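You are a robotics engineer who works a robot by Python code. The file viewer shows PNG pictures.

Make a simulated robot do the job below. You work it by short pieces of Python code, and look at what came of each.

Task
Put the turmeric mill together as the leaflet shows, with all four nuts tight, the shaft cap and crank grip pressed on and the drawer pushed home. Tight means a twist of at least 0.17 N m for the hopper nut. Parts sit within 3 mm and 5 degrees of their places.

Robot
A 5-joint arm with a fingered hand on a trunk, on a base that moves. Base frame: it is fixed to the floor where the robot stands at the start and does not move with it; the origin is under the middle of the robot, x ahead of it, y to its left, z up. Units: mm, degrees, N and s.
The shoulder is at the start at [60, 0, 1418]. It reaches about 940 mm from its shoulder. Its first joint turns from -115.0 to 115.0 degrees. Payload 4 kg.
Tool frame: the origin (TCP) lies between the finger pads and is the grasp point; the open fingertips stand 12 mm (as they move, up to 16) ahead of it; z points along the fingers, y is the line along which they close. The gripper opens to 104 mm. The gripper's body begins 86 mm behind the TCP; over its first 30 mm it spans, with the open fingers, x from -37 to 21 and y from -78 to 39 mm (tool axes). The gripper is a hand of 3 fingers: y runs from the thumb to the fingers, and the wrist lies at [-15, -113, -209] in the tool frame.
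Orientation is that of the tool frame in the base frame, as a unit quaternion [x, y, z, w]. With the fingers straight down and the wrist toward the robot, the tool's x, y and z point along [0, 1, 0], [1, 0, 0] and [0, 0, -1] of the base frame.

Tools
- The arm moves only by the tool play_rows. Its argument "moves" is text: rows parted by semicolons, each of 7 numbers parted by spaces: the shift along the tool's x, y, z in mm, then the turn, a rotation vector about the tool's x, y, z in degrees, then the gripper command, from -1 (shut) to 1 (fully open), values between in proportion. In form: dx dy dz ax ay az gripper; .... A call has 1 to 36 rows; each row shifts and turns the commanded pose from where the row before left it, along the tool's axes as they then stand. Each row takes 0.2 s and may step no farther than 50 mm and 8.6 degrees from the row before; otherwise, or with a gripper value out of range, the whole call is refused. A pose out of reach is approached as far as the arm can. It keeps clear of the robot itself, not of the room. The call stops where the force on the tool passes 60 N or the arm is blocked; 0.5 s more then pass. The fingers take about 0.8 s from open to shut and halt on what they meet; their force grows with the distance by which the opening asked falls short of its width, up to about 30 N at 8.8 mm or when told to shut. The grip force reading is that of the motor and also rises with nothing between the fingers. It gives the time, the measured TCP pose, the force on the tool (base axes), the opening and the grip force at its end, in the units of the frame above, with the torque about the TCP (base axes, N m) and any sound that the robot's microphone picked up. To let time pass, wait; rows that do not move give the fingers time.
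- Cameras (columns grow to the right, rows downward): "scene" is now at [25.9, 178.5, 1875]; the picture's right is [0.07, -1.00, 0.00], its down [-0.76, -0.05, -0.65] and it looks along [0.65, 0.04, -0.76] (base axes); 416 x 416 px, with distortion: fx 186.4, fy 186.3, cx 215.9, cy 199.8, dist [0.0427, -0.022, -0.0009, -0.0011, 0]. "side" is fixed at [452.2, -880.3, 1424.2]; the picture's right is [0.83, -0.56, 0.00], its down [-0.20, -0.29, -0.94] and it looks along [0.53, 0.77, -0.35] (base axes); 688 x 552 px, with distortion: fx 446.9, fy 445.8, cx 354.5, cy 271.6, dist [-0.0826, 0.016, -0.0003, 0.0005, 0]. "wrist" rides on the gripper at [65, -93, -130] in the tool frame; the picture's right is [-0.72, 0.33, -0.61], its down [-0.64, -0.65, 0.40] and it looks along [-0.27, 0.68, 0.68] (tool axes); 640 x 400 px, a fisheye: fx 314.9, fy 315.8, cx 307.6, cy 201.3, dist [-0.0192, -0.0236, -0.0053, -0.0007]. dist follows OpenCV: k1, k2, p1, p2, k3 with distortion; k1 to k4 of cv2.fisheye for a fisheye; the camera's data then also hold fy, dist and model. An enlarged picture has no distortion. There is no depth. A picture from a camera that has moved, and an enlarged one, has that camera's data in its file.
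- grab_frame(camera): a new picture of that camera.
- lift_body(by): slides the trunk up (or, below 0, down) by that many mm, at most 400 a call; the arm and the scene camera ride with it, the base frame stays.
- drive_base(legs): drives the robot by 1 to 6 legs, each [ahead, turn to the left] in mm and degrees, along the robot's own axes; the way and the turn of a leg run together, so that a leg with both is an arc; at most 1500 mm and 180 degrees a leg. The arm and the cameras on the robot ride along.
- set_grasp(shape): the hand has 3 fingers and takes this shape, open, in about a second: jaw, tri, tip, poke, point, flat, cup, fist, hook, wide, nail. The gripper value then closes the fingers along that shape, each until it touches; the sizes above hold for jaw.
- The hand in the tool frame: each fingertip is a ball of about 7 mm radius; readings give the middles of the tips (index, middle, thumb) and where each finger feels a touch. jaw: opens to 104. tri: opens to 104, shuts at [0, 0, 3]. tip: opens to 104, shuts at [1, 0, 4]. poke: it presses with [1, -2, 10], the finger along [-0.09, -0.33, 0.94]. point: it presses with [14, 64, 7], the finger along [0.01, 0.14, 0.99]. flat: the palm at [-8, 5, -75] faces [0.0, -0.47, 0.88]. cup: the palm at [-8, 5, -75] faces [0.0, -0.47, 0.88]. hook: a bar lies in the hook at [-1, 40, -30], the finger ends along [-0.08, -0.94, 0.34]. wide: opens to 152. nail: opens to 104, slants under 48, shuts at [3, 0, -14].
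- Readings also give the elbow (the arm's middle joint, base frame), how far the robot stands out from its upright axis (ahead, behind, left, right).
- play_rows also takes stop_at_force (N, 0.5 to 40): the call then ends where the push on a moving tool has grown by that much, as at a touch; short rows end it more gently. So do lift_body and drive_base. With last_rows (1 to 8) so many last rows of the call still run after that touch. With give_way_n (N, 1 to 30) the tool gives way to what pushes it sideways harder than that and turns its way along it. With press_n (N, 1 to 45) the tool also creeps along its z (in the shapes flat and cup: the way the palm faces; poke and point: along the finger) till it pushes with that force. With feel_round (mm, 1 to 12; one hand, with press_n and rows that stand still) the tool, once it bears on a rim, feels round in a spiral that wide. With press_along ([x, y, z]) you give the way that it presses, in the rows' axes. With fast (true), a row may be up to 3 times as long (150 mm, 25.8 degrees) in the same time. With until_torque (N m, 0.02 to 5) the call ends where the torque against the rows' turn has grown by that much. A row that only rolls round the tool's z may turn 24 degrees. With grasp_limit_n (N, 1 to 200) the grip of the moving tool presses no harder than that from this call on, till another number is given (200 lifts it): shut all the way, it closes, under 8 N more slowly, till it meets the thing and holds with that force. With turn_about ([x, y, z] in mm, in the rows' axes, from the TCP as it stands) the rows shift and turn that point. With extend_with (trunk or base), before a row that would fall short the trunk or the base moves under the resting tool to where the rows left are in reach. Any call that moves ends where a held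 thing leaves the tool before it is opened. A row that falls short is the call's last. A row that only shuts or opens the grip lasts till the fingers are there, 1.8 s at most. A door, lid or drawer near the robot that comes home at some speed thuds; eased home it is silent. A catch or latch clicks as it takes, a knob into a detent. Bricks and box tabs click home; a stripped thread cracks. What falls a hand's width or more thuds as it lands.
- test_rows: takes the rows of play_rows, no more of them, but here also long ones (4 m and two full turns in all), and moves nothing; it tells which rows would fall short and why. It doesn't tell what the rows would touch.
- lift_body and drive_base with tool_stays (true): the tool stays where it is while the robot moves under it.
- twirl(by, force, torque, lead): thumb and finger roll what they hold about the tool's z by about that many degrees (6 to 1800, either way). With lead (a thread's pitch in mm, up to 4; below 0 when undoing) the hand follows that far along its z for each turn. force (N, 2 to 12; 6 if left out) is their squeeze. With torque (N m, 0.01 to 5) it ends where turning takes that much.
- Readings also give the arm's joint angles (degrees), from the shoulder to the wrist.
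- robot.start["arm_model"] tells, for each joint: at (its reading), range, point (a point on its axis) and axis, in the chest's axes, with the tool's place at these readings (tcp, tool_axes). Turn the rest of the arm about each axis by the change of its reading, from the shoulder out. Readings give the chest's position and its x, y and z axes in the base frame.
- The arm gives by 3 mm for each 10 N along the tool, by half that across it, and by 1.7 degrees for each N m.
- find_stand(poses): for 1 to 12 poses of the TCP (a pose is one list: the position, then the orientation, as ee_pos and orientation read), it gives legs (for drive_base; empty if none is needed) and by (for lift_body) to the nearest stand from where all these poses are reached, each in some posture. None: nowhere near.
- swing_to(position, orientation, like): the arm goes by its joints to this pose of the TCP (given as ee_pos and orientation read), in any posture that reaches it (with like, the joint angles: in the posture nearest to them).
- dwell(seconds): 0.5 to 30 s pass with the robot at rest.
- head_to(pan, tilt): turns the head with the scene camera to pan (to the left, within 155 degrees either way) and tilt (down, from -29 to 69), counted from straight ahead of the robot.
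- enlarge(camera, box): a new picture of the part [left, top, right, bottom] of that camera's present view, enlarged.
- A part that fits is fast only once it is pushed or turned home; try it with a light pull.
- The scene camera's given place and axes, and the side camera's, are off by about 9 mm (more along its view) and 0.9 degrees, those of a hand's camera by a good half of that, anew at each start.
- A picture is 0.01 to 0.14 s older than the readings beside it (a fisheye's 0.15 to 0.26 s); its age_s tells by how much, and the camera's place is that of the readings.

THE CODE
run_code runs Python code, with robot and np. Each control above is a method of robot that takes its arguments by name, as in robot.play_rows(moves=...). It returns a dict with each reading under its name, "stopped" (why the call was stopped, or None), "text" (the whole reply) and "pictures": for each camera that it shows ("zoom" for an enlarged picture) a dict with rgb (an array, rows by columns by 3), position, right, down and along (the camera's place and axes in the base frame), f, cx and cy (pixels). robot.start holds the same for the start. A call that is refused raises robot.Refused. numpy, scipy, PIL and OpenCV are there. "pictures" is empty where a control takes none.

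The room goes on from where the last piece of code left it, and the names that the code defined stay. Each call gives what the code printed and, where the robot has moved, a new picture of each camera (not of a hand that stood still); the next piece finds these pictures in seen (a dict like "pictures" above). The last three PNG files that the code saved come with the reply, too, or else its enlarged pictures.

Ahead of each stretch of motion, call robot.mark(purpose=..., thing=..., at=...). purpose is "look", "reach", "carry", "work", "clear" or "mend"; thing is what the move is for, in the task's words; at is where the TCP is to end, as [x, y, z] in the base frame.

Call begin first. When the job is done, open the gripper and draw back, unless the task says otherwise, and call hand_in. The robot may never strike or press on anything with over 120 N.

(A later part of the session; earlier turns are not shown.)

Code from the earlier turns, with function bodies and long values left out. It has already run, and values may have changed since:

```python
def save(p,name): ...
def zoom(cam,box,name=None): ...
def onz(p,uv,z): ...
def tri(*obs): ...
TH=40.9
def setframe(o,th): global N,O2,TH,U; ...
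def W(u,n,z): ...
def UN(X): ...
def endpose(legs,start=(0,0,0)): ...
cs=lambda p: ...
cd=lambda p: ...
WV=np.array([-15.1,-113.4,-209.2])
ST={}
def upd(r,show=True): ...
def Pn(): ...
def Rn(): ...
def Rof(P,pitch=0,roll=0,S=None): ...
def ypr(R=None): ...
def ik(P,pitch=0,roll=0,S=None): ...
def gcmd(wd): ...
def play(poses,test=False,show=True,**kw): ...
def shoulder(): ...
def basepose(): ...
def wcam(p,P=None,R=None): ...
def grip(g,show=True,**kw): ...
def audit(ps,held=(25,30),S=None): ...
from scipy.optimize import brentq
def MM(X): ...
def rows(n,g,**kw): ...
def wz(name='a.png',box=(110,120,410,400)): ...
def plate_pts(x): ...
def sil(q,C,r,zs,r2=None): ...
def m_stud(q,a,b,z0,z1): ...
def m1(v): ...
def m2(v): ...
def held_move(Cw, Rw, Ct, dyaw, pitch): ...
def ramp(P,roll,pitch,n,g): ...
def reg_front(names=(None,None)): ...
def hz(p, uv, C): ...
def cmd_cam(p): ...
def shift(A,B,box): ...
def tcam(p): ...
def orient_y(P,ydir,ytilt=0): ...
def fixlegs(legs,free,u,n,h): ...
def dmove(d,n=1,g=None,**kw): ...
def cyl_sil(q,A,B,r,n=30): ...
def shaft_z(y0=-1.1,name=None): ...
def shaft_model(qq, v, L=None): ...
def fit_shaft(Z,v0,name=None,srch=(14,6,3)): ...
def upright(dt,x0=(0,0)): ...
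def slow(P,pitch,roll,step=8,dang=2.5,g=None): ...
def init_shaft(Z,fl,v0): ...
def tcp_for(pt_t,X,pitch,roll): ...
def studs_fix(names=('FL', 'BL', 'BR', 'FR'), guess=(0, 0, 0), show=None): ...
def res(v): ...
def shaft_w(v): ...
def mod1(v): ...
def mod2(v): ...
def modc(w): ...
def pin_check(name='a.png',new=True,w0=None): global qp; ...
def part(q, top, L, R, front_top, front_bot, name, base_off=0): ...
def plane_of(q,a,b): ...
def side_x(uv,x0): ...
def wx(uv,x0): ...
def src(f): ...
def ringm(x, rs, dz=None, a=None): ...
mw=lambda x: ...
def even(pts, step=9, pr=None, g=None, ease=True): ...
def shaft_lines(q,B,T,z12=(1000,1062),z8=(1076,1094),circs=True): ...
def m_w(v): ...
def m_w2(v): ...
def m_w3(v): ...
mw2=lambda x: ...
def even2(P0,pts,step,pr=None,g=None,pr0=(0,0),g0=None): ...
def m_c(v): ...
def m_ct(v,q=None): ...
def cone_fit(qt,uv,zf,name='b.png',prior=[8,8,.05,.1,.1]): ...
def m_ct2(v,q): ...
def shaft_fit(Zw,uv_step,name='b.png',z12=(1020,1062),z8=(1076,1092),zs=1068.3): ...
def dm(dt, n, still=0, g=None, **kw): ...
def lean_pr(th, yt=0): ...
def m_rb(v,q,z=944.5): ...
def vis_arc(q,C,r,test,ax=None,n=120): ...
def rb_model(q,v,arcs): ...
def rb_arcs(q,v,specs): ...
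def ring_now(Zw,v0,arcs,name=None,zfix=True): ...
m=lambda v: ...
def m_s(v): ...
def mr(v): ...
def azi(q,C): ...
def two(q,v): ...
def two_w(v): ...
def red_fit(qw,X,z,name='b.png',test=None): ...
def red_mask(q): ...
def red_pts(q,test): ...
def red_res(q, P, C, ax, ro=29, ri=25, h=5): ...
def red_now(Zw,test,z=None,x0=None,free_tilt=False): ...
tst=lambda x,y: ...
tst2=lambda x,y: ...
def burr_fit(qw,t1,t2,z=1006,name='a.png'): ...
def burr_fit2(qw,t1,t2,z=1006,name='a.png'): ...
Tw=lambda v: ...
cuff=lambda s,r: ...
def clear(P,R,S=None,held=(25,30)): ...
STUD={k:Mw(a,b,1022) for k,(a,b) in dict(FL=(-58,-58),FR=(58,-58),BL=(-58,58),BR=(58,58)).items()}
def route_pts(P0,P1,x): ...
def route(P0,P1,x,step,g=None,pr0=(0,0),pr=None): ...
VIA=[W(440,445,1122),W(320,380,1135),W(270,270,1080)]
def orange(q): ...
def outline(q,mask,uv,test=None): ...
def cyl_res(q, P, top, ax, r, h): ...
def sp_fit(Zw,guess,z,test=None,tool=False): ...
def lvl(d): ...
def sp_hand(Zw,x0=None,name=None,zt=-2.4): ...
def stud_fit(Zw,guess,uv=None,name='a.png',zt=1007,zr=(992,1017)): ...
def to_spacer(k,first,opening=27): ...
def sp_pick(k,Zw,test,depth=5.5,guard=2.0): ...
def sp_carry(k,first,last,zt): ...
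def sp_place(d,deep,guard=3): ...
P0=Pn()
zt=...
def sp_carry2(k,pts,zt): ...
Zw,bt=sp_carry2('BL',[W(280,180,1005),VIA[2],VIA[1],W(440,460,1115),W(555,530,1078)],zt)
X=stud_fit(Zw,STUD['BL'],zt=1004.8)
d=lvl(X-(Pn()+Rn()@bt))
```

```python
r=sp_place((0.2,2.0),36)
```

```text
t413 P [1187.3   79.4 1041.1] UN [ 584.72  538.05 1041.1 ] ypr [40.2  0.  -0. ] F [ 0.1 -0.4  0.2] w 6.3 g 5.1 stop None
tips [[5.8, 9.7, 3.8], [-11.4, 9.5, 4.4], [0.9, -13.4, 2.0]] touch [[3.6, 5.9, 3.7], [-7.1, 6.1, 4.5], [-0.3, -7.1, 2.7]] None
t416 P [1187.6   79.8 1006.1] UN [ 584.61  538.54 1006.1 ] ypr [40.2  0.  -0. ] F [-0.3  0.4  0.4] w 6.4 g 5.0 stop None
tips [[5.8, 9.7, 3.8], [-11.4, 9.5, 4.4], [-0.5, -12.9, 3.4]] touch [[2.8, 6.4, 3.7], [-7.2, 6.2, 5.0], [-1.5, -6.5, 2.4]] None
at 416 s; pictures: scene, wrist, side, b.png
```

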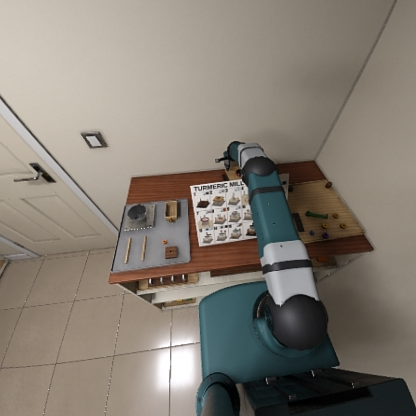

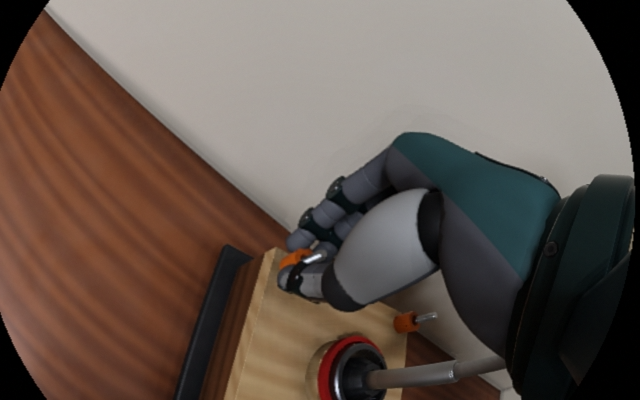

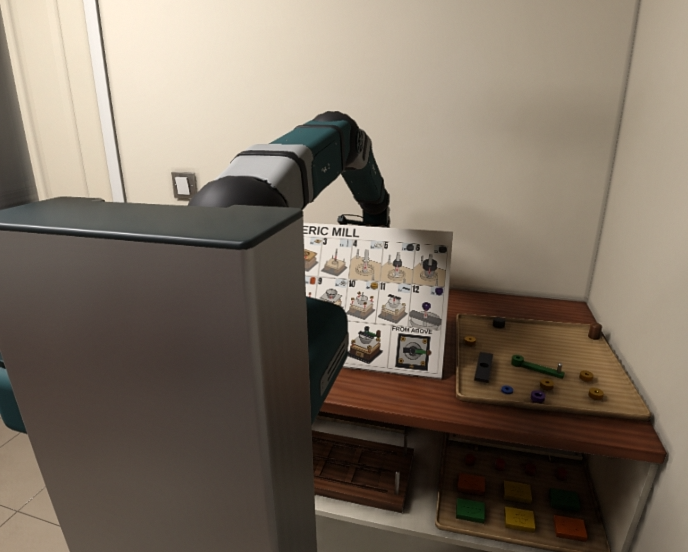

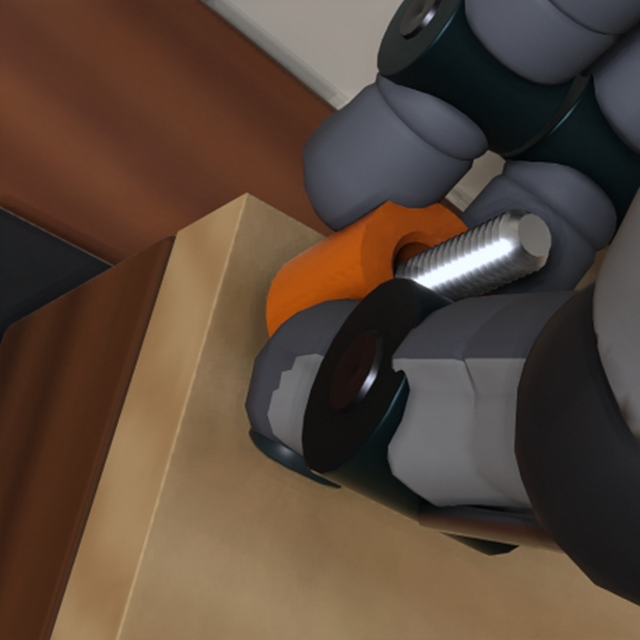

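```python
robot.mark(purpose='clear',thing='orange spacer',at=[float(a) for a in Pn()+[0,0,60]])
r=grip(gcmd(18))
P0=Pn(); V0=VIA; VIA=[W(440,460,1112),W(315,385,1130),W(250,275,1070)]
r=to_spacer('d',[P0+[0,0,42],P0-U*35-N*10+[0,0,72]],opening=24)
Zw=wz('b.png',(200,200,360,360))
Zt=zoom('scene',[150,222,195,267],'a.png')
```

```text
t417 P [1187.6   79.8 1006.3] UN [ 584.61  538.54 1006.3 ] ypr [40.2  0.  -0. ] F [-0.5 -0.1 -0.7] w 18.1 g 0.0 stop None
tips [[5.3, 16.3, 3.6], [-11.2, 16.6, 3.8], [-0.1, -18.0, 2.7]] touch None
rows 29 leaflet gap 53 cuff at [ 268.35  314.12 1097.62] D 429..657 wall -6
t423 P [659.3  94.7 963.8] UN [226.39 149.96 963.8 ] ypr [83.37 -0.23  0.17] F [-0.3 -0.5 -1.1] w 22.9 g 0.1 stop None
[[5.7, 18.9, 4.4], [-10.7, 19.1, 4.1], [-0.1, -19.9, 3.3]]
at 423 s; pictures: scene, wrist, side, b.png, a.png
```

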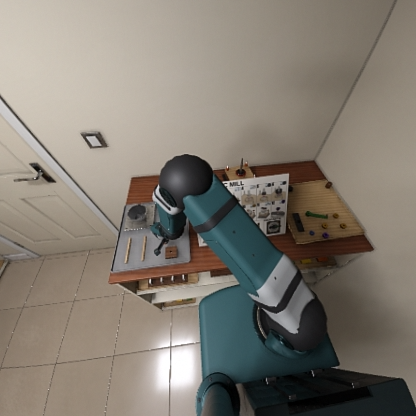

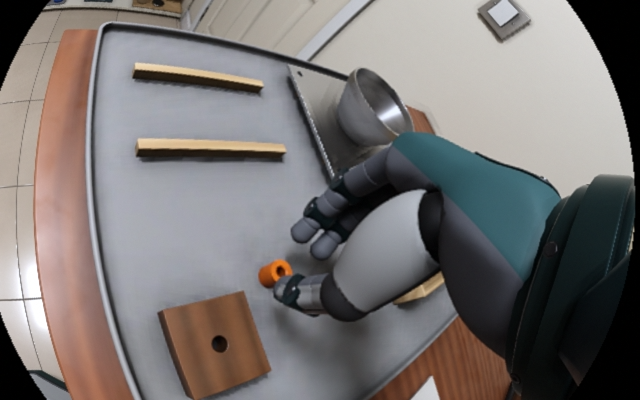

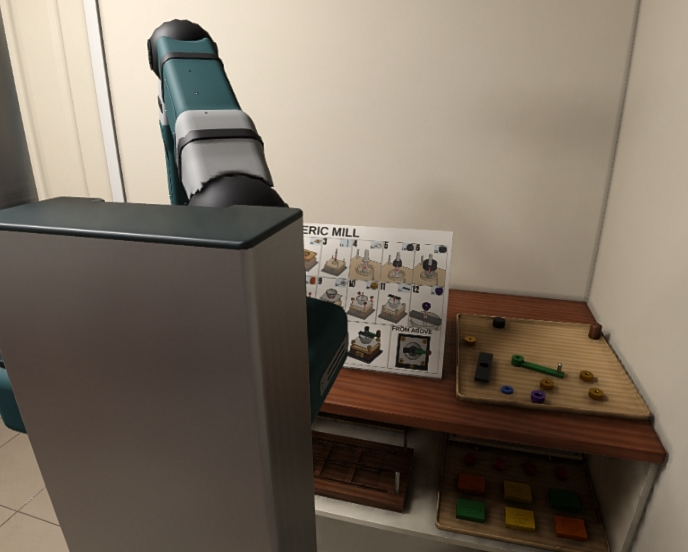

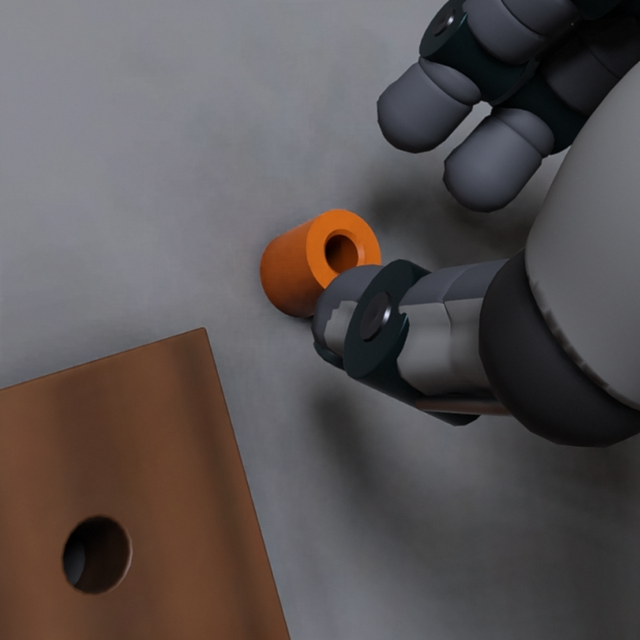

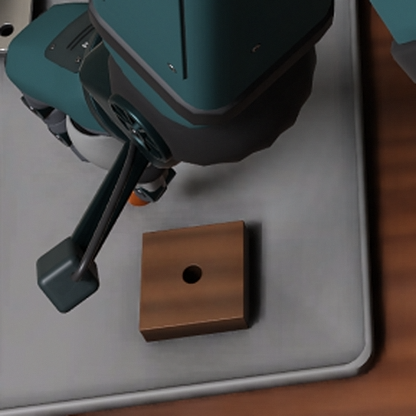

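```python
X,e=tri((wcam(Zw),(204,328)),(cs(Zt),(142.5,232))); print('block corner',UN(X),e,Rn().T@(X-Pn()))
d=sp_pick('d',Zw,lambda x,y:y<262 or x<305,depth=6.0)
if abs(d[0])<2 and abs(d[1])<3 and abs(d[2])<2.5:
    r=dm((0,0,0),1,g=-1,still=5,grasp_limit_n=5)
    zt=Pn()[2]-941.7
    robot.mark(purpose='carry',thing='orange spacer',at=[float(a) for a in STUD['FL']+[0,0,-5]])
    r=dmove(np.array([0,0,25.]),3)
    Zw=wz('b.png',(240,200,360,320)); bt,ax=sp_hand(Zw,name='b.png',zt=zt); print(zt)
```

```text
block corner [232.84 120.28 939.3 ] [0.2, 0.2] [ 15.1  -26.22  24.63]
spacer [227.38 149.7  941.5 ] err 0.07 223 tool [-0.6  -0.77 22.3 ]
[ 1.63 -1.44 24.49]
t424 P [657.3  92.8 940. ] UN [226.51 147.2  940.  ] ypr [83.64 -0.24  0.36] F [-0.6  0.2  0.4] w 22.9 g 0.0 stop None
tips [[5.7, 18.9, 4.4], [-10.7, 19.1, 4.1], [-0.1, -19.9, 3.3]] touch None None
spacer [227.99 149.05 941.5 ] err 0.08 401 tool [-2.34  0.36 -1.51]
[-0.16 -0.22  0.69]
t426 P [657.3  92.8 940. ] UN [226.51 147.2  940.  ] ypr [83.64 -0.24  0.36] F [-0.5  0.   0.2] w 10.2 g 3.6 stop None
tips [[5.5, 9.7, 3.2], [-11.0, 10.5, 4.3], [0.2, -14.0, 2.7]] touch [[3.1, 5.6, 3.7], [-8.0, 5.2, 4.6], [-2.1, -7.7, 2.5]] None
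t427 P [657.1  93.4 965.4] UN [225.92 147.44 965.4 ] ypr [83.64 -0.24  0.36] F [-0.2  0.8  0. ] w 10.2 g 3.6 stop None
tips [[5.5, 9.7, 3.2], [-11.0, 10.5, 4.3], [0.2, -14.0, 2.7]] touch [[3.0, 4.8, 3.9], [-7.6, 4.9, 4.0], [-2.0, -7.4, 2.7]]
in hand [-2.36 -0.82 -0.68  1.85] err 0.10 409 bottom [-2.56 -0.28 15.09]
-1.7000000000000455
at 427 s; pictures: scene, wrist, side, a.png, b.png
```

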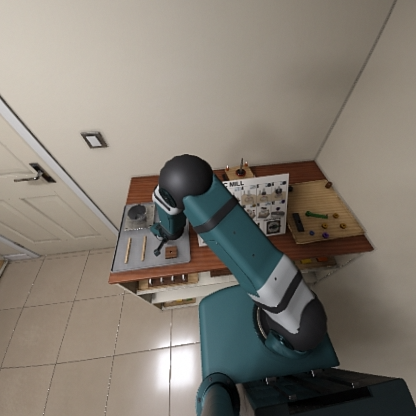

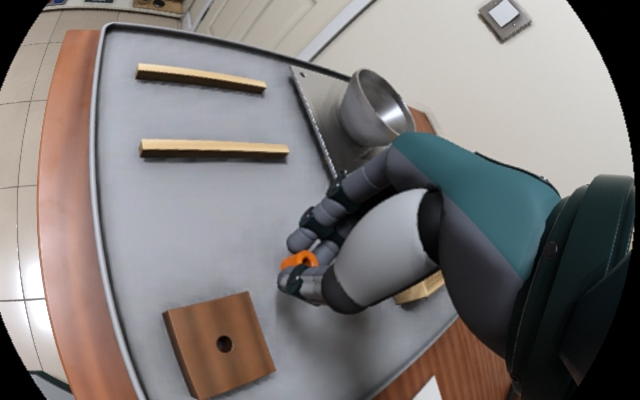

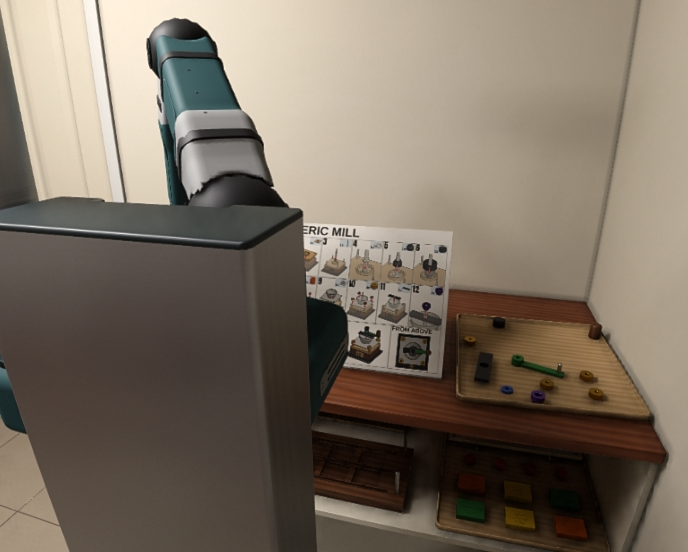

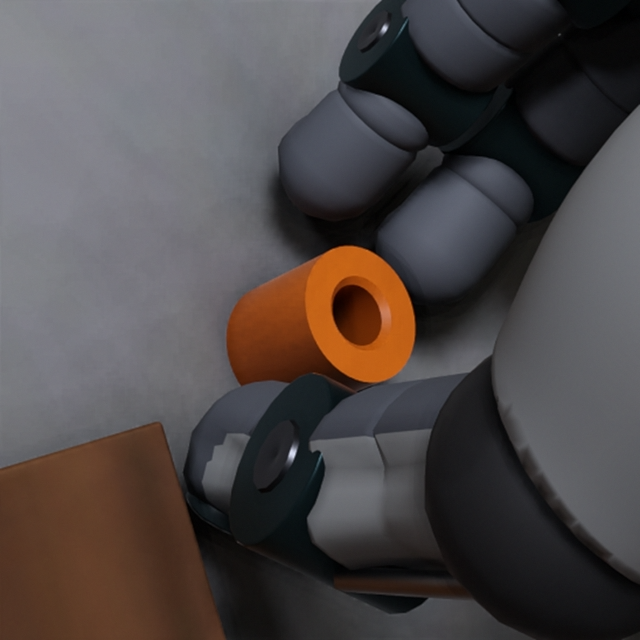

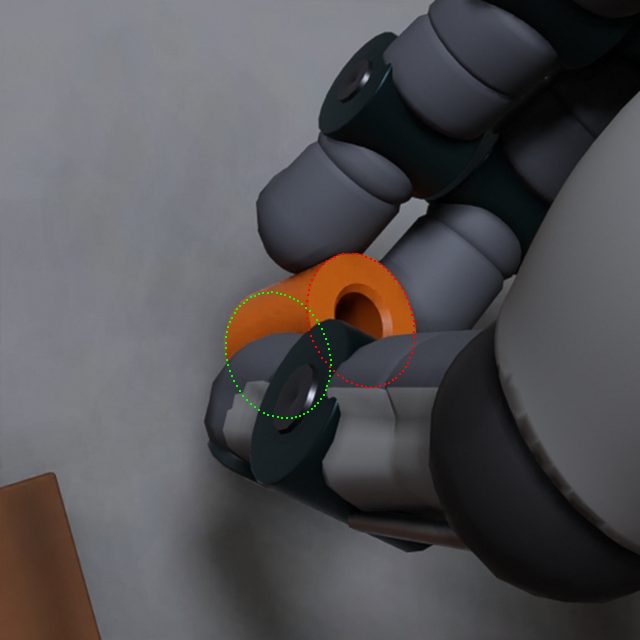

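```python
H1=wz('c.png',(280,50,430,200)); H1w=wcam(H1)
H2=cs(zoom('scene',[118,196,166,244],'d.png'))
Zw,bt=sp_carry2('FL',[W(240,185,1005),VIA[2],VIA[1],W(440,440,1118),W(570,428,1090)],zt)
X=stud_fit(Zw,STUD['FL'],zt=1004.8); d=lvl(X-(Pn()+Rn()@bt)); print(d)
save(H1,'c.png'); save(H2,'d.png')
```

```text
rows 28 leaflet gap 33 wrist at [ 603.96  424.14 1047.09] D 428..572 wall 92
t433 P [1113.9   -9.8 1049.3] UN [ 603.77  424.12 1049.3 ] ypr [38.4   0.52 -0.01] F [-0.5 -0.4  0.4] w 7.2 g 4.5 stop None
[[7.1, 8.8, 4.8], [-11.0, 10.5, 4.3], [0.2, -14.0, 2.7]] [[3.5, 3.6, 3.7], [-7.9, 5.7, 4.4], [-1.6, -8.0, 3.2]]
t434 P [1114.1  -10.  1049.5] UN [ 604.05  424.14 1049.5 ] ypr [38.4   0.52 -0.01] F [-0.4  0.1 -0.2] w 7.2 g 4.5 stop None
tips [[7.1, 8.8, 4.8], [-11.0, 10.5, 4.3], [0.2, -14.0, 2.7]] touch [[3.1, 4.1, 3.5], [-8.9, 6.3, 3.7], [-1.9, -7.9, 2.3]]
in hand [-2.09 -1.61 -0.85  2.42] err 0.36 603 bottom [-2.34 -0.9  15.08]
stud [ 615.91  435.69 1022.  ] 0.89 26 tool [-11.3   11.84  27.61]
[-8.97 12.85 12.41]
at 434 s; pictures: scene, wrist, side, a.png, c.png, d.png
```

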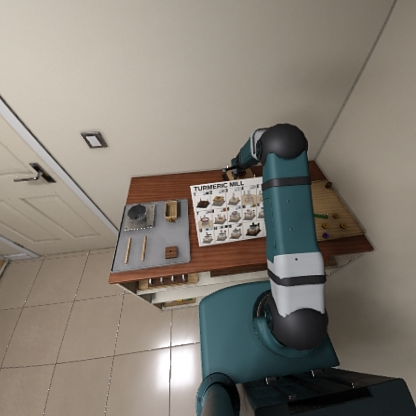

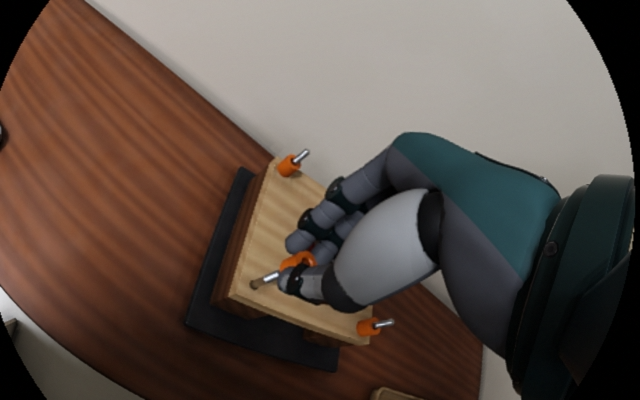

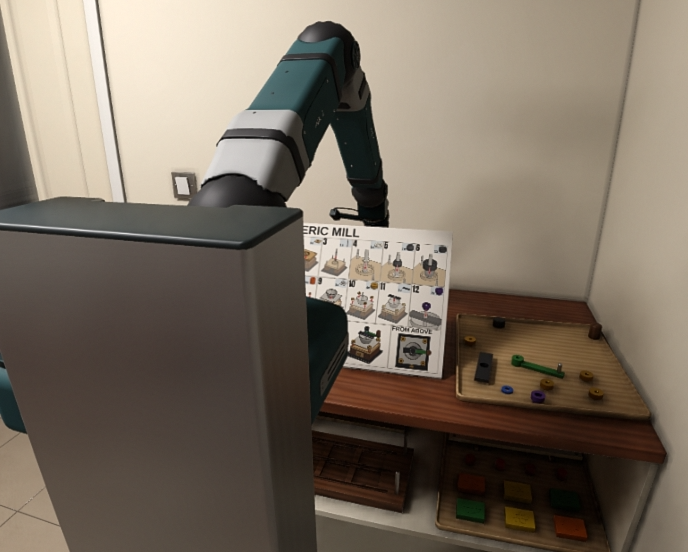

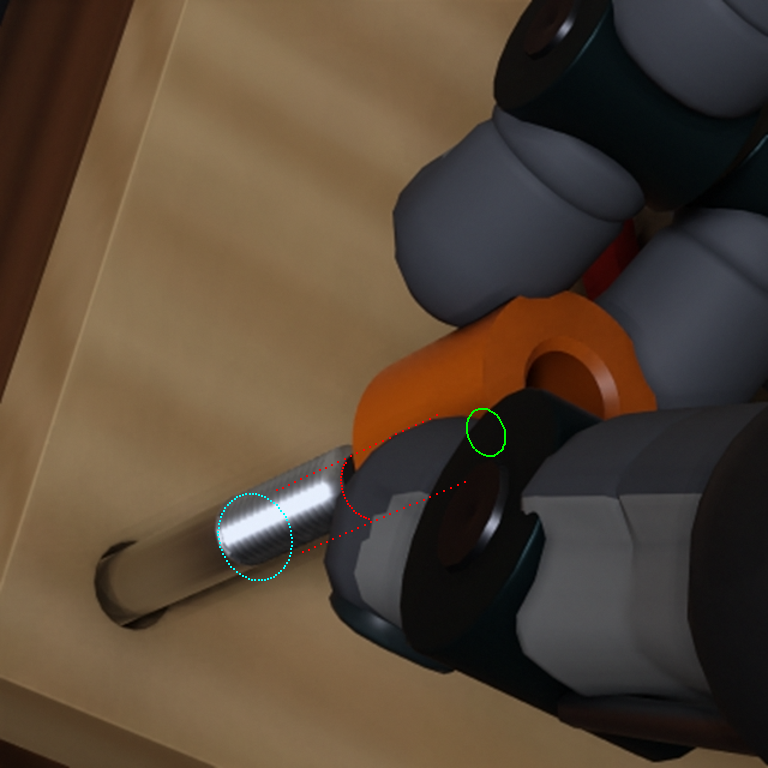

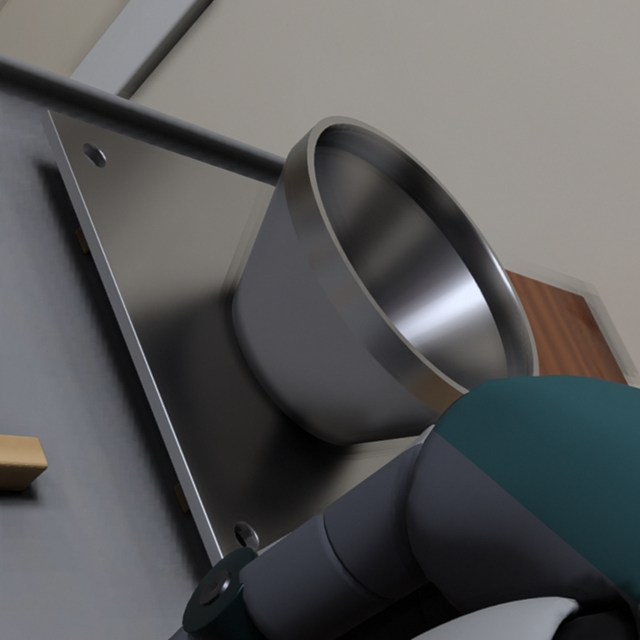

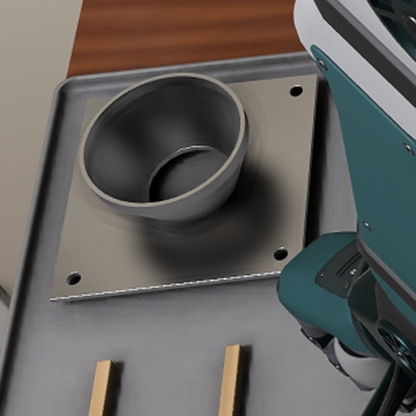

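```python
X=stud_fit(Zw,STUD['FL'],uv=(207,443),zt=1004.8); d=lvl(X-(Pn()+Rn()@bt)); print(d)
```

```text
stud [ 606.88  425.33 1022.  ] 0.25 70 tool [-2.77  1.08 27.51]
[-0.43  2.09 12.41]
at 434 s; pictures: a.png
```

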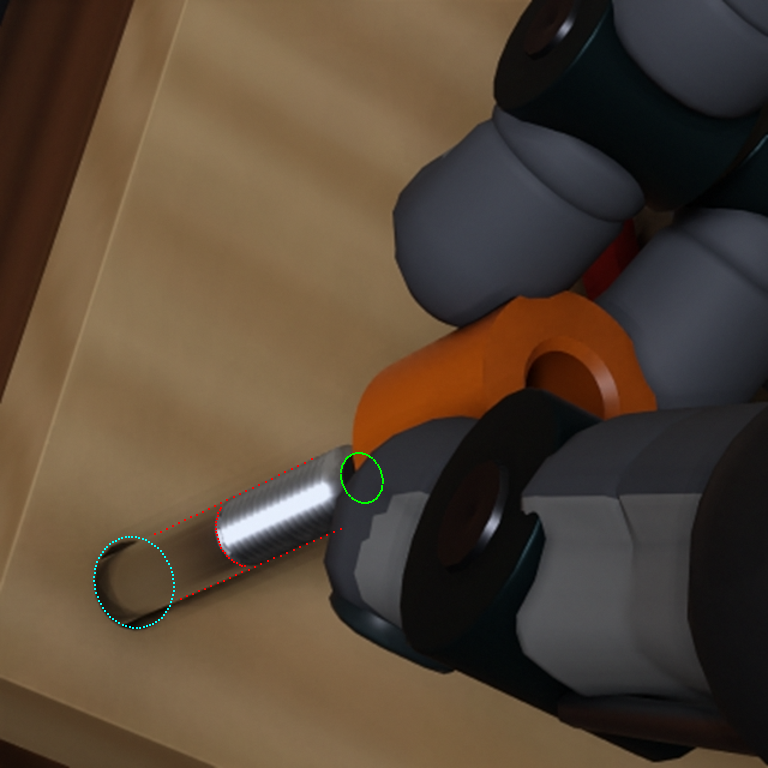

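```python
r=sp_place((-0.4,2.0),25)
Zs=zoom('side',[340,170,440,260],'a.png')
```

```text
t436 P [1114.5   -9.6 1042.5] UN [ 604.01  424.7  1042.5 ] ypr [38.4   0.52 -0.01] F [ 0.2 -0.9  0.5] w 7.2 g 4.4 stop None
tips [[7.1, 8.8, 4.8], [-11.0, 10.5, 4.3], [0.2, -14.0, 2.7]] touch [[3.8, 3.7, 3.7], [-8.7, 6.0, 4.2], [-1.9, -7.4, 4.3]] None
t437 P [1115.9   -8.7 1017.1] UN [ 604.26  426.35 1017.1 ] ypr [38.33  0.41 -0.09] F [ 0.1 -0.5 -0.3] w 7.9 g 3.4 stop None
tips [[6.1, 8.2, 4.8], [-11.0, 10.5, 4.3], [1.3, -13.5, 2.7]] touch [[2.9, 4.0, 3.6], [-7.9, 5.7, 3.9], [-0.4, -7.5, 2.5]] None
at 437 s; pictures: scene, wrist, side, b.png, a.png
```

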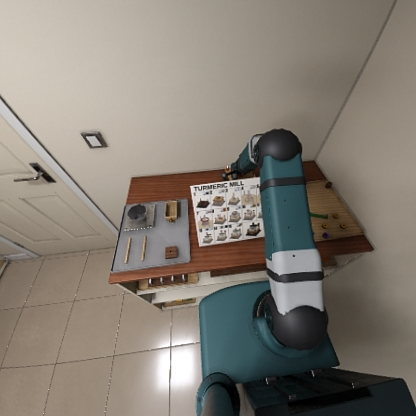

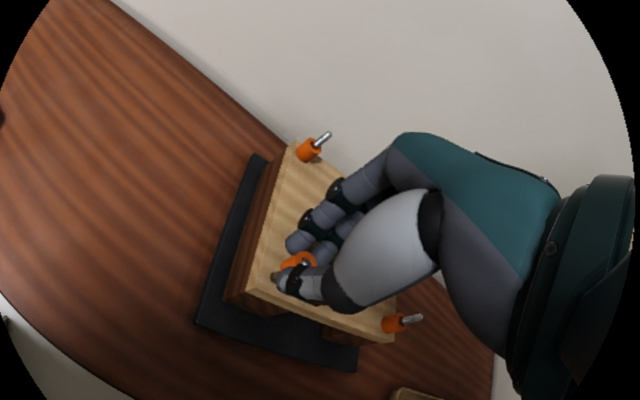

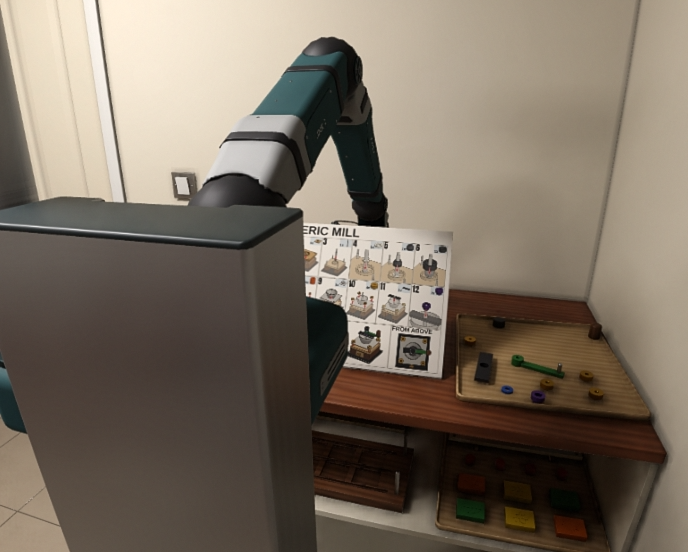

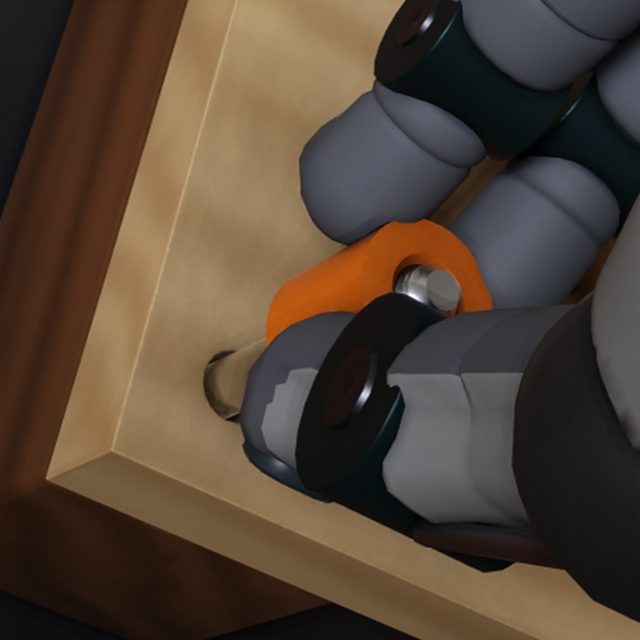

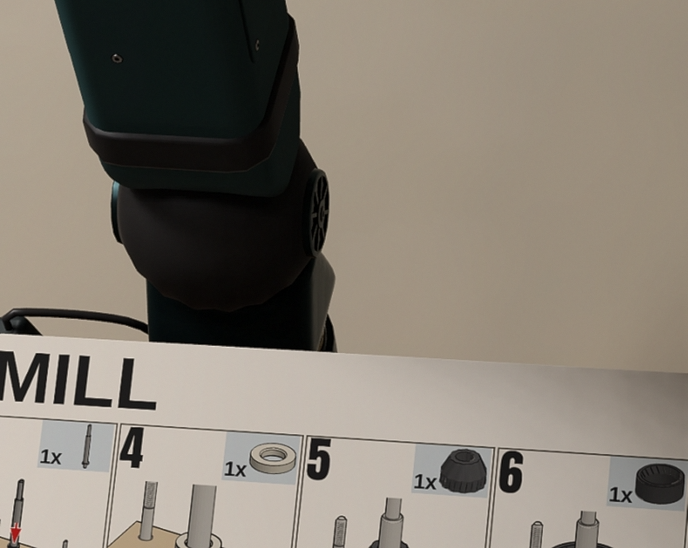

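```python
robot.mark(purpose='clear',thing='orange spacer',at=[float(a) for a in Pn()+[0,0,130]])
r=grip(gcmd(22))
P0=Pn(); ps=even([P0+[0,0,45],W(590,428,1150)],step=30); audit(ps,held=(0,5))
r=play(ps); print(ST['stands out'],basepose())
Zw=wz('b.png',(150,160,390,400))
Zc=zoom('scene',[220,150,262,192],'c.png')
hs={'FL':(73,278),'FR':(280.5,254),'BR':(296,90.5)}
for z in (938,940):
    Xs={k:onz(H2,np.array(v,float),z) for k,v in hs.items()}; print(z,{k:UN(v)[:2] for k,v in Xs.items()},np.linalg.norm(Xs['FL']-Xs['FR']),np.linalg.norm(Xs['BR']-Xs['FR']))
print(UN(tri((H1w,(94.5,154.5)),(H2,hs['FL']))[0]),UN(tri((H1w,(246,535)),(H2,hs['FR']))[0]))
```

```text
t438 P [1116.    -8.7 1017.5] UN [ 604.32  426.42 1017.5 ] ypr [38.4   0.52 -0.01] F [ 0.3  1.1 -1.6] w 21.6 g 0.1 stop None
tips [[6.3, 18.7, 3.3], [-10.8, 19.8, 4.3], [1.5, -20.1, 3.4]] touch None
rows 7 leaflet gap 21 wrist at [ 604.32  426.42 1026.51] D 541..545 wall 105
t440 P [1108.     4.5 1148.6] UN [ 589.11  429.06 1148.6 ] ypr [39.64 -0.2   0.26] F [ 0.4  0.3 -0.1] w 22.1 g 0.1 stop None
[774.0, 286.0, 326.0, 326.0] [ 567.9  -466.3    41.18]
938 {'FL': array([ 37.73, 246.23]), 'FR': array([154.47, 246.84]), 'BR': array([153.58, 363.51])} 116.74152708612458 116.67515256541473
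940 {'FL': array([ 38.7 , 244.99]), 'FR': array([155.15, 245.6 ]), 'BR': array([154.27, 361.98])} 116.45445335518117 116.38824205300884
[ 40.95 242.3  944.5 ] [156.67 242.04 945.63]
at 440 s; pictures: scene, wrist, side, b.png, c.png
```

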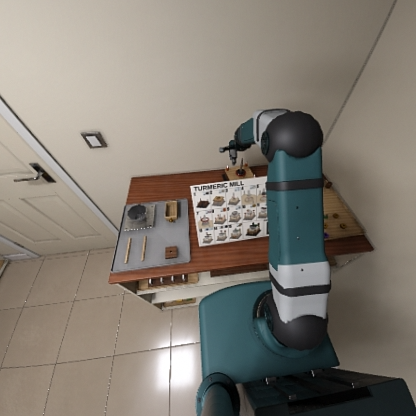

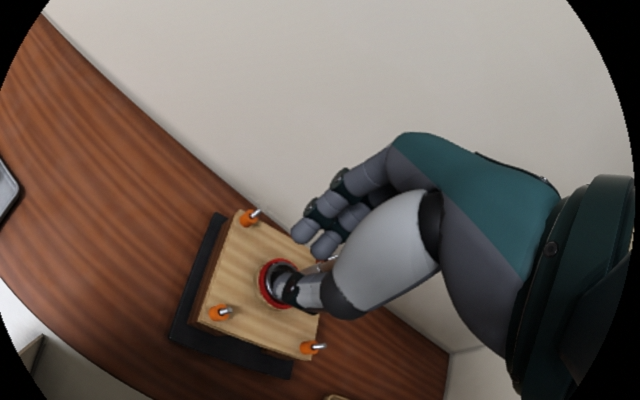

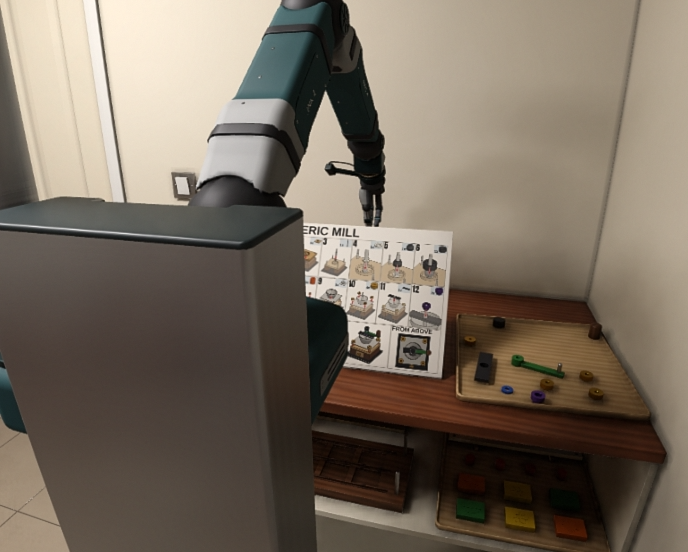

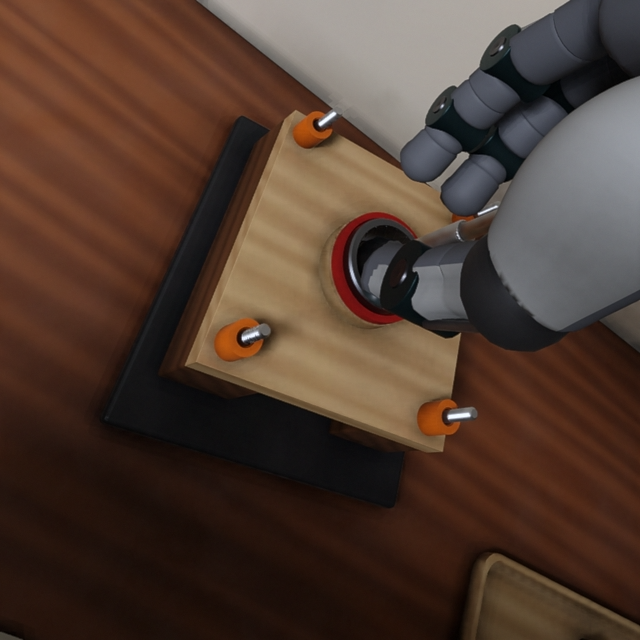

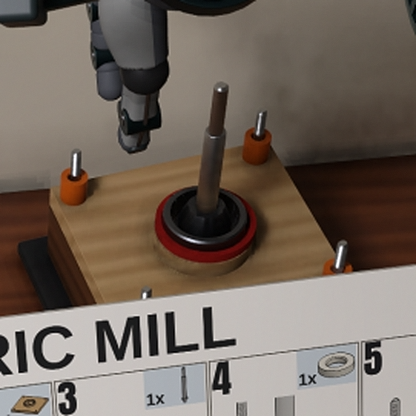

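```python
MCs=W(653.9,492.2,0); MYs=10.1; HC=W(97.5,302,0); HY=0.3
yaw_place=ypr(Rof(MCs+[0,0,1040],0,0))[0]; want=yaw_place-(MYs-HY); print(yaw_place,want)
b0=basepose(); print(b0,UN([b0[0],b0[1],0]))
def sh_at(e): h=np.radians(e[2]); return np.array([e[0]+60*np.cos(h),e[1]+60*np.sin(h),shoulder()[2]])
print(UN(sh_at(b0)),UN(shoulder()))
t1=90+TH-b0[2]
e1=endpose([[-82,t1]],b0); print('after turn',UN([e1[0],e1[1],0]),e1[2]-TH,UN(sh_at(e1)))
f=lambda L:ypr(Rof(HC+[0,0,975],0,0,sh_at(endpose([[-82,t1],[L,0]],b0))))[0]-want
L=brentq(f,300,900); e2=endpose([[-82,t1],[L,0]],b0); print(L,UN([e2[0],e2[1],0]),UN(sh_at(e2)),ik(HC+[0,0,975],0,0,sh_at(e2)),'J1',e2[2]-want)
print(ik(Pn(),0,0,sh_at(e1)),clear(Pn(),Rof(Pn(),0,0,sh_at(e1)),sh_at(e1),(0,5)))
```

```text
34.7263038079113 24.926303807911303
[ 567.9  -466.3    41.18] [ 589.38 -287.43    0.  ]
[ 589.26 -227.43 1301.29] [ 589.26 -227.43 1301.29]
after turn [ 641.66 -339.59    0.  ] 90.0 [ 581.66 -339.59 1301.29]
653.9932871687275 [ -12.34 -339.59    0.  ] [ -72.34 -339.59 1301.29] (array([16.47, 58.48, 84.95, -0.42]), np.float64(562.4450838624417)) J1 106.13037219675152
(array([ 2.02, 58.73, 51.5 , 32.77]), np.float64(657.5750084258035)) (102.0, 'thumb')
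at 440 s; pictures: none, as the robot has not moved
```

```python
robot.mark(purpose='reach',thing='hopper',at=[float(a) for a in HC+[0,0,975]])
r=robot.drive_base(legs=[[-82.0,float(t1)]],tool_stays=True); upd(r); print(r['text'][:1500])
b=basepose(); print(UN([b[0],b[1],0]),b[2]-TH,UN(shoulder()))
```

```text
t443 P [1108.     4.6 1149.1] UN [ 589.04  429.13 1149.1 ] ypr [38.86 -0.26 -0.85] F [-0.6 -0.5  0.2] w 22.1 g 0.0 stop None
time_s: 443.1
ee_pos: [1108.0, 4.6, 1149.1]
orientation: [0.426, 0.904, -0.004, 0.003]
wrist_force: [-0.6, -0.5, 0.2]
torque: [0.0, -0.02, -0.01]
width: 22.1
grasp_force: 0.0
shape: jaw
fingertips: [[6.3, 18.7, 3.3], [-10.8, 17.0, 4.0], [1.5, -19.0, 3.5]]
joint angles: [15.9, 40.4, 0.0, 85.3, 0.0, 17.6, -0.8]
elbow: [786.7, -272.1, 1536.3]
trunk travel left (down, up): [-815.0, 175.0]
robot x, y, heading: [556.7, -479.8, 54.9]
stands out: [763.0, 286.0, 326.0, 326.0]
chest position: [560.0, -476.0, 1301.8]
chest axes: [[0.5777, 0.8162, 0.0001], [-0.8162, 0.5777, 0.0], [-0.0001, -0.0001, 1.0]]
head pan, tilt: [-7.9, 52.0]
cut short: leg 1
[ 591.51 -299.76    0.  ] 13.652761403435846 [ 577.35 -241.46 1301.81]
at 443 s; pictures: scene, wrist, side
```

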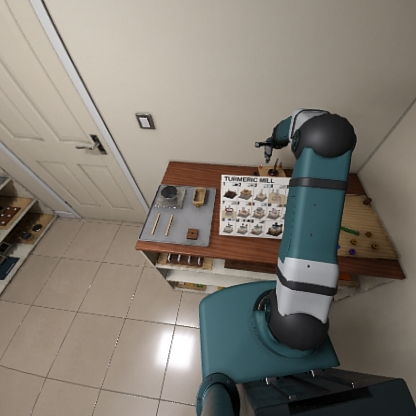

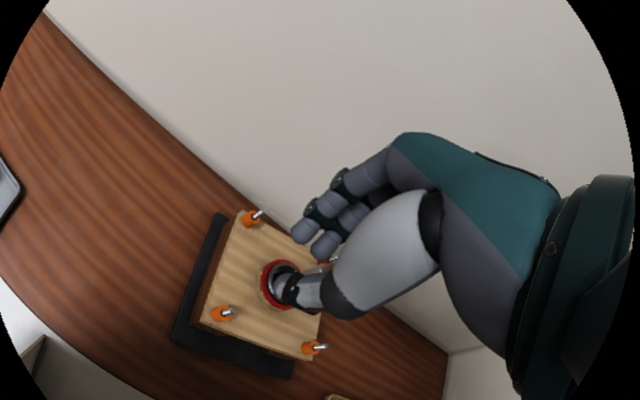

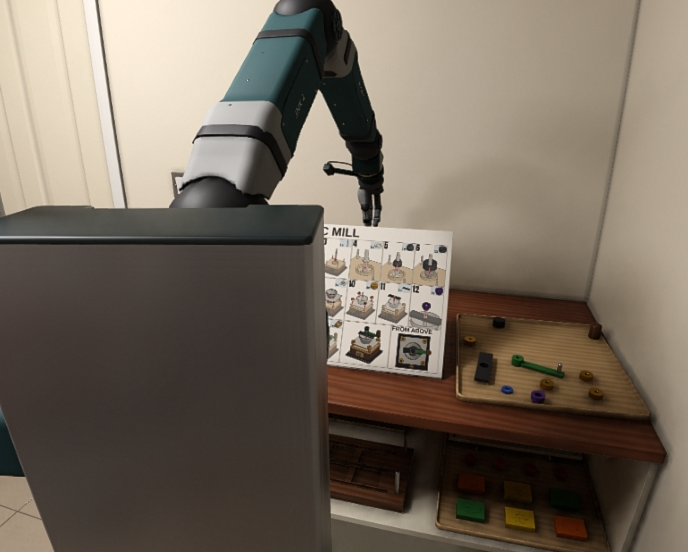

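```python
def tractrix(b0,S0,azd,heads,off=0):
    # legs that turn the base to the given headings while the shoulder keeps to the line through S0 along azd (base frame, degrees)
    a=np.radians(azd); nv=np.array([-np.sin(a),np.cos(a)]); legs=[]; dev=0
    for i,h in enumerate(heads):
        e=endpose(legs,b0) if legs else b0; t=h-e[2]
        f=lambda L:(sh_at(endpose(legs+[[L,t]],b0))[:2]-S0[:2])@nv-off
        L=brentq(f,-600,600) if f(-600)*f(600)<0 else 0.
        for k in np.linspace(0,1,11): dev=max(dev,abs((sh_at(endpose(legs+[[L*k,t*k+1e-6]],b0))[:2]-S0[:2])@nv-off))
        legs.append([float(L),float(t)])
    return legs,dev
b=basepose(); S=shoulder(); w=Pn()+Rn()@WV; azd=np.degrees(np.arctan2(w[1]-S[1],w[0]-S[0])); print(azd,b[2]-azd)
legs,dev=tractrix(b,S,azd,[azd+p for p in (21,28,38,52,70)]+[90+TH],off=-4); e=endpose(legs,b); print(legs,dev,UN([e[0],e[1],0]),UN(sh_at(e)),ik(Pn(),0,0,sh_at(e)))
```

```text
38.80340036649321 15.906037041605465
[[-28.629752797045967, 5.093962958394535], [-16.085057135471516, 7.0], [-16.125428192800655, 10.0], [-14.660765716752394, 14.0], [-10.448479463174067, 18.0], [-3.6381434611708983, 22.25327563816961]] 4.000660985563258 [ 636.18 -372.8     0.  ] [ 576.18 -372.8  1301.81] (array([15.84, 70.59, 28.78, 43.63]), np.float64(690.7998625764654))
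at 443 s; pictures: none, as the robot has not moved
```

```python
legs,dev=tractrix(b,S,azd,[azd+p for p in (21,28,38,52,70)]+[90+TH],off=-0.5); e=endpose(legs,b); print(legs,dev,UN(sh_at(e)),ik(Pn(),0,0,sh_at(e)))
r=robot.drive_base(legs=legs,tool_stays=True); upd(r); print({k:v for k,v in r.items() if k in('cut short','stopped','joint angles','heard')})
b=basepose(); print(UN([b[0],b[1],0]),b[2]-TH,UN(shoulder()))
```

```text
[[-17.56859963854845, 5.093962958394535], [-16.085057135471516, 7.0], [-16.125428192800427, 10.0], [-14.66076571675228, 14.0], [-10.44847946317418, 18.0], [-3.6381434611707846, 22.25327563816961]] 1.1414786656304505 [ 573.1  -362.18 1301.81] (array([16.09, 65.71, 38.19, 39.11]), np.float64(680.2729231158887))
t456 P [1108.4    4.8 1150.1] UN [ 589.15  429.56 1150.1 ] ypr [38.89 -0.31 -0.67] F [ 1.1 -0.2  0.7] w 22.1 g 0.0 stop None
{'stopped': None, 'joint angles': [91.8, 66.0, 0.0, 37.4, 0.0, 40.0, -0.8]}
[ 632.15 -361.81    0.  ] 89.55953342799478 [ 572.15 -361.35 1301.51]
at 456 s; pictures: scene, wrist, side
```

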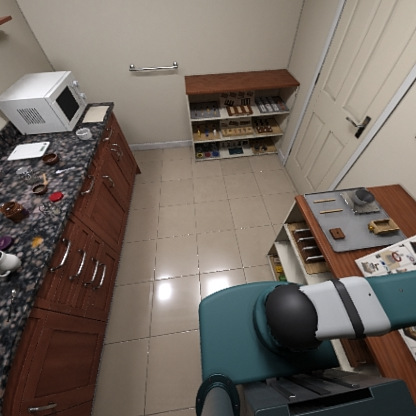

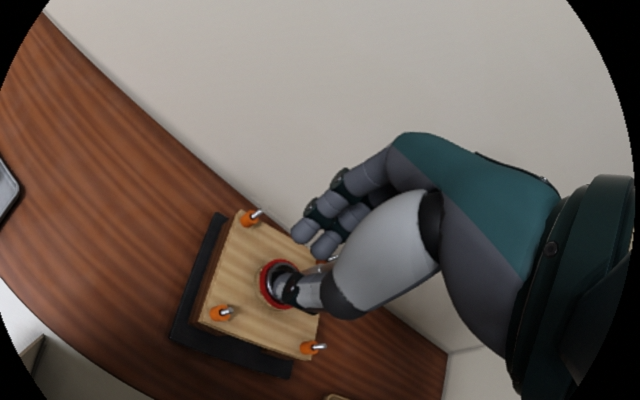

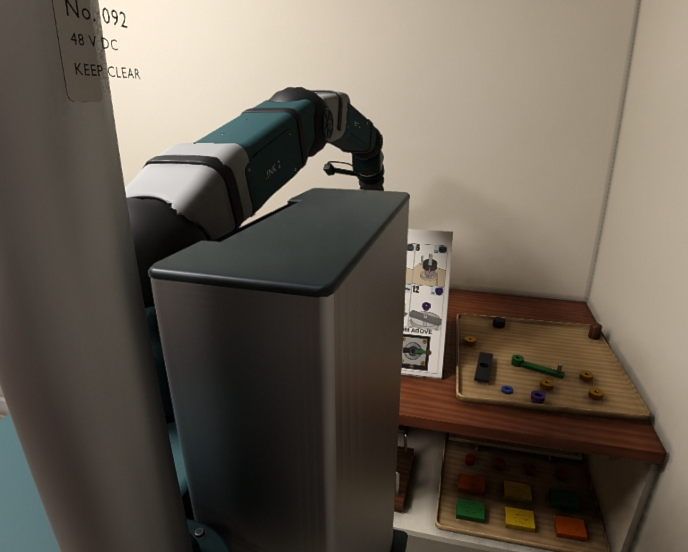

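```python
qc=cs(seen['scene']); print('counter foot',UN(onz(qc,np.array([128,215.]),0)),'counter top edge',UN(onz(qc,np.array([60,240.]),900)))
b0=basepose()
f=lambda L:ypr(Rof(HC+[0,0,975],0,0,sh_at(endpose([[L,0]],b0))))[0]-want
L=brentq(f,300,900); e2=endpose([[L,0]],b0); print(L,UN([e2[0],e2[1],0]),UN(sh_at(e2)),ik(HC+[0,0,975],0,0,sh_at(e2)))
d=np.r_[e2[0]-b0[0],e2[1]-b0[1],0]
print(min(clear(Pn()+d*k,Rn(),shoulder()+d*k,(0,5)) for k in np.linspace(0,1,12)))
r=robot.drive_base(legs=[[float(L),0.0]]); upd(r); print({k:v for k,v in r.items() if k in('cut short','stopped','joint angles','heard')})
r=robot.head_to(pan=-95,tilt=50); upd(r)
b=basepose(); print(UN([b[0],b[1],0]),b[2]-TH,UN(shoulder()),'pick yaw',ypr(Rof(HC+[0,0,975],0,0))[0],want)
```

```text
counter foot [ -662.35 -1365.77     0.  ] counter top edge [   90.88 -1236.85   900.  ]
649.3539613965945 [ -17.19 -356.82    0.  ] [ -77.18 -356.36 1301.51] (array([105.37,  60.66,  80.05,   2.28]), np.float64(579.5684061538203))
(102.5, 'thumb')
t460 P [ 688.3  491.8 1150.1] UN [ -54.    432.64 1150.1 ] ypr [39.05 -0.31 -0.67] F [ 0.7 -0.1 -0.3] w 22.1 g 0.1 stop None
{'stopped': None, 'joint angles': [91.9, 66.0, 0.0, 37.4, 0.0, 39.9, -0.8]}
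t462 P [ 688.5  493.5 1150.2] UN [ -55.15  433.91 1150.2 ] ypr [39.05 -0.31 -0.67] F [-0.2  0.3  0.4] w 22.1 g 0.0 stop None
[ -10.14 -357.89    0.  ] 89.73416415800565 [ -70.14 -357.61 1302.1 ] pick yaw 25.525640943167804 24.926303807911303
at 462 s; pictures: scene, wrist, side
```

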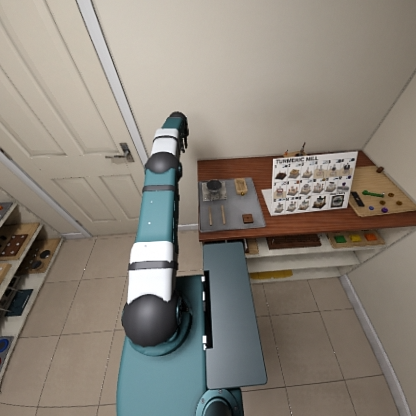

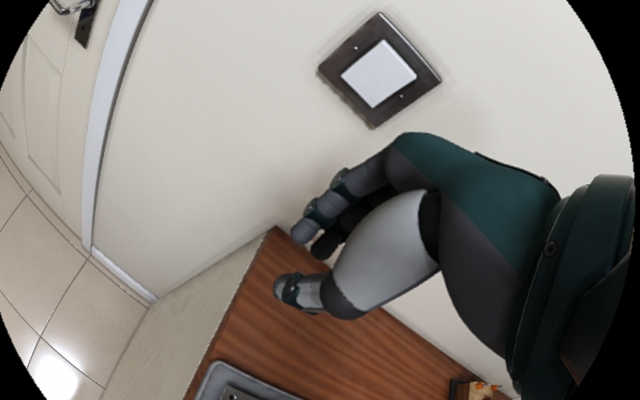

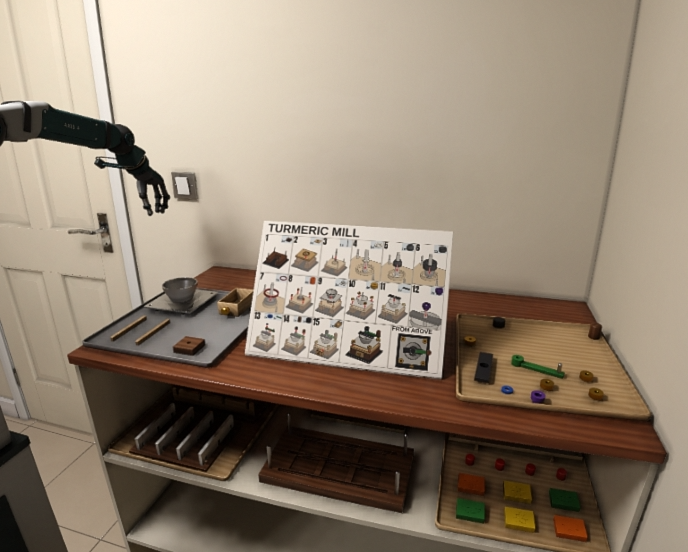

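```python
Hs=cd(zoom('side',[138,265,222,325],'a.png')); Hc=cs(zoom('scene',[194,170,236,212],'b.png'))
Zl=zoom('side',[315,272,450,335],'c.png')
```

```text
at 462 s; pictures: a.png, b.png, c.png
```

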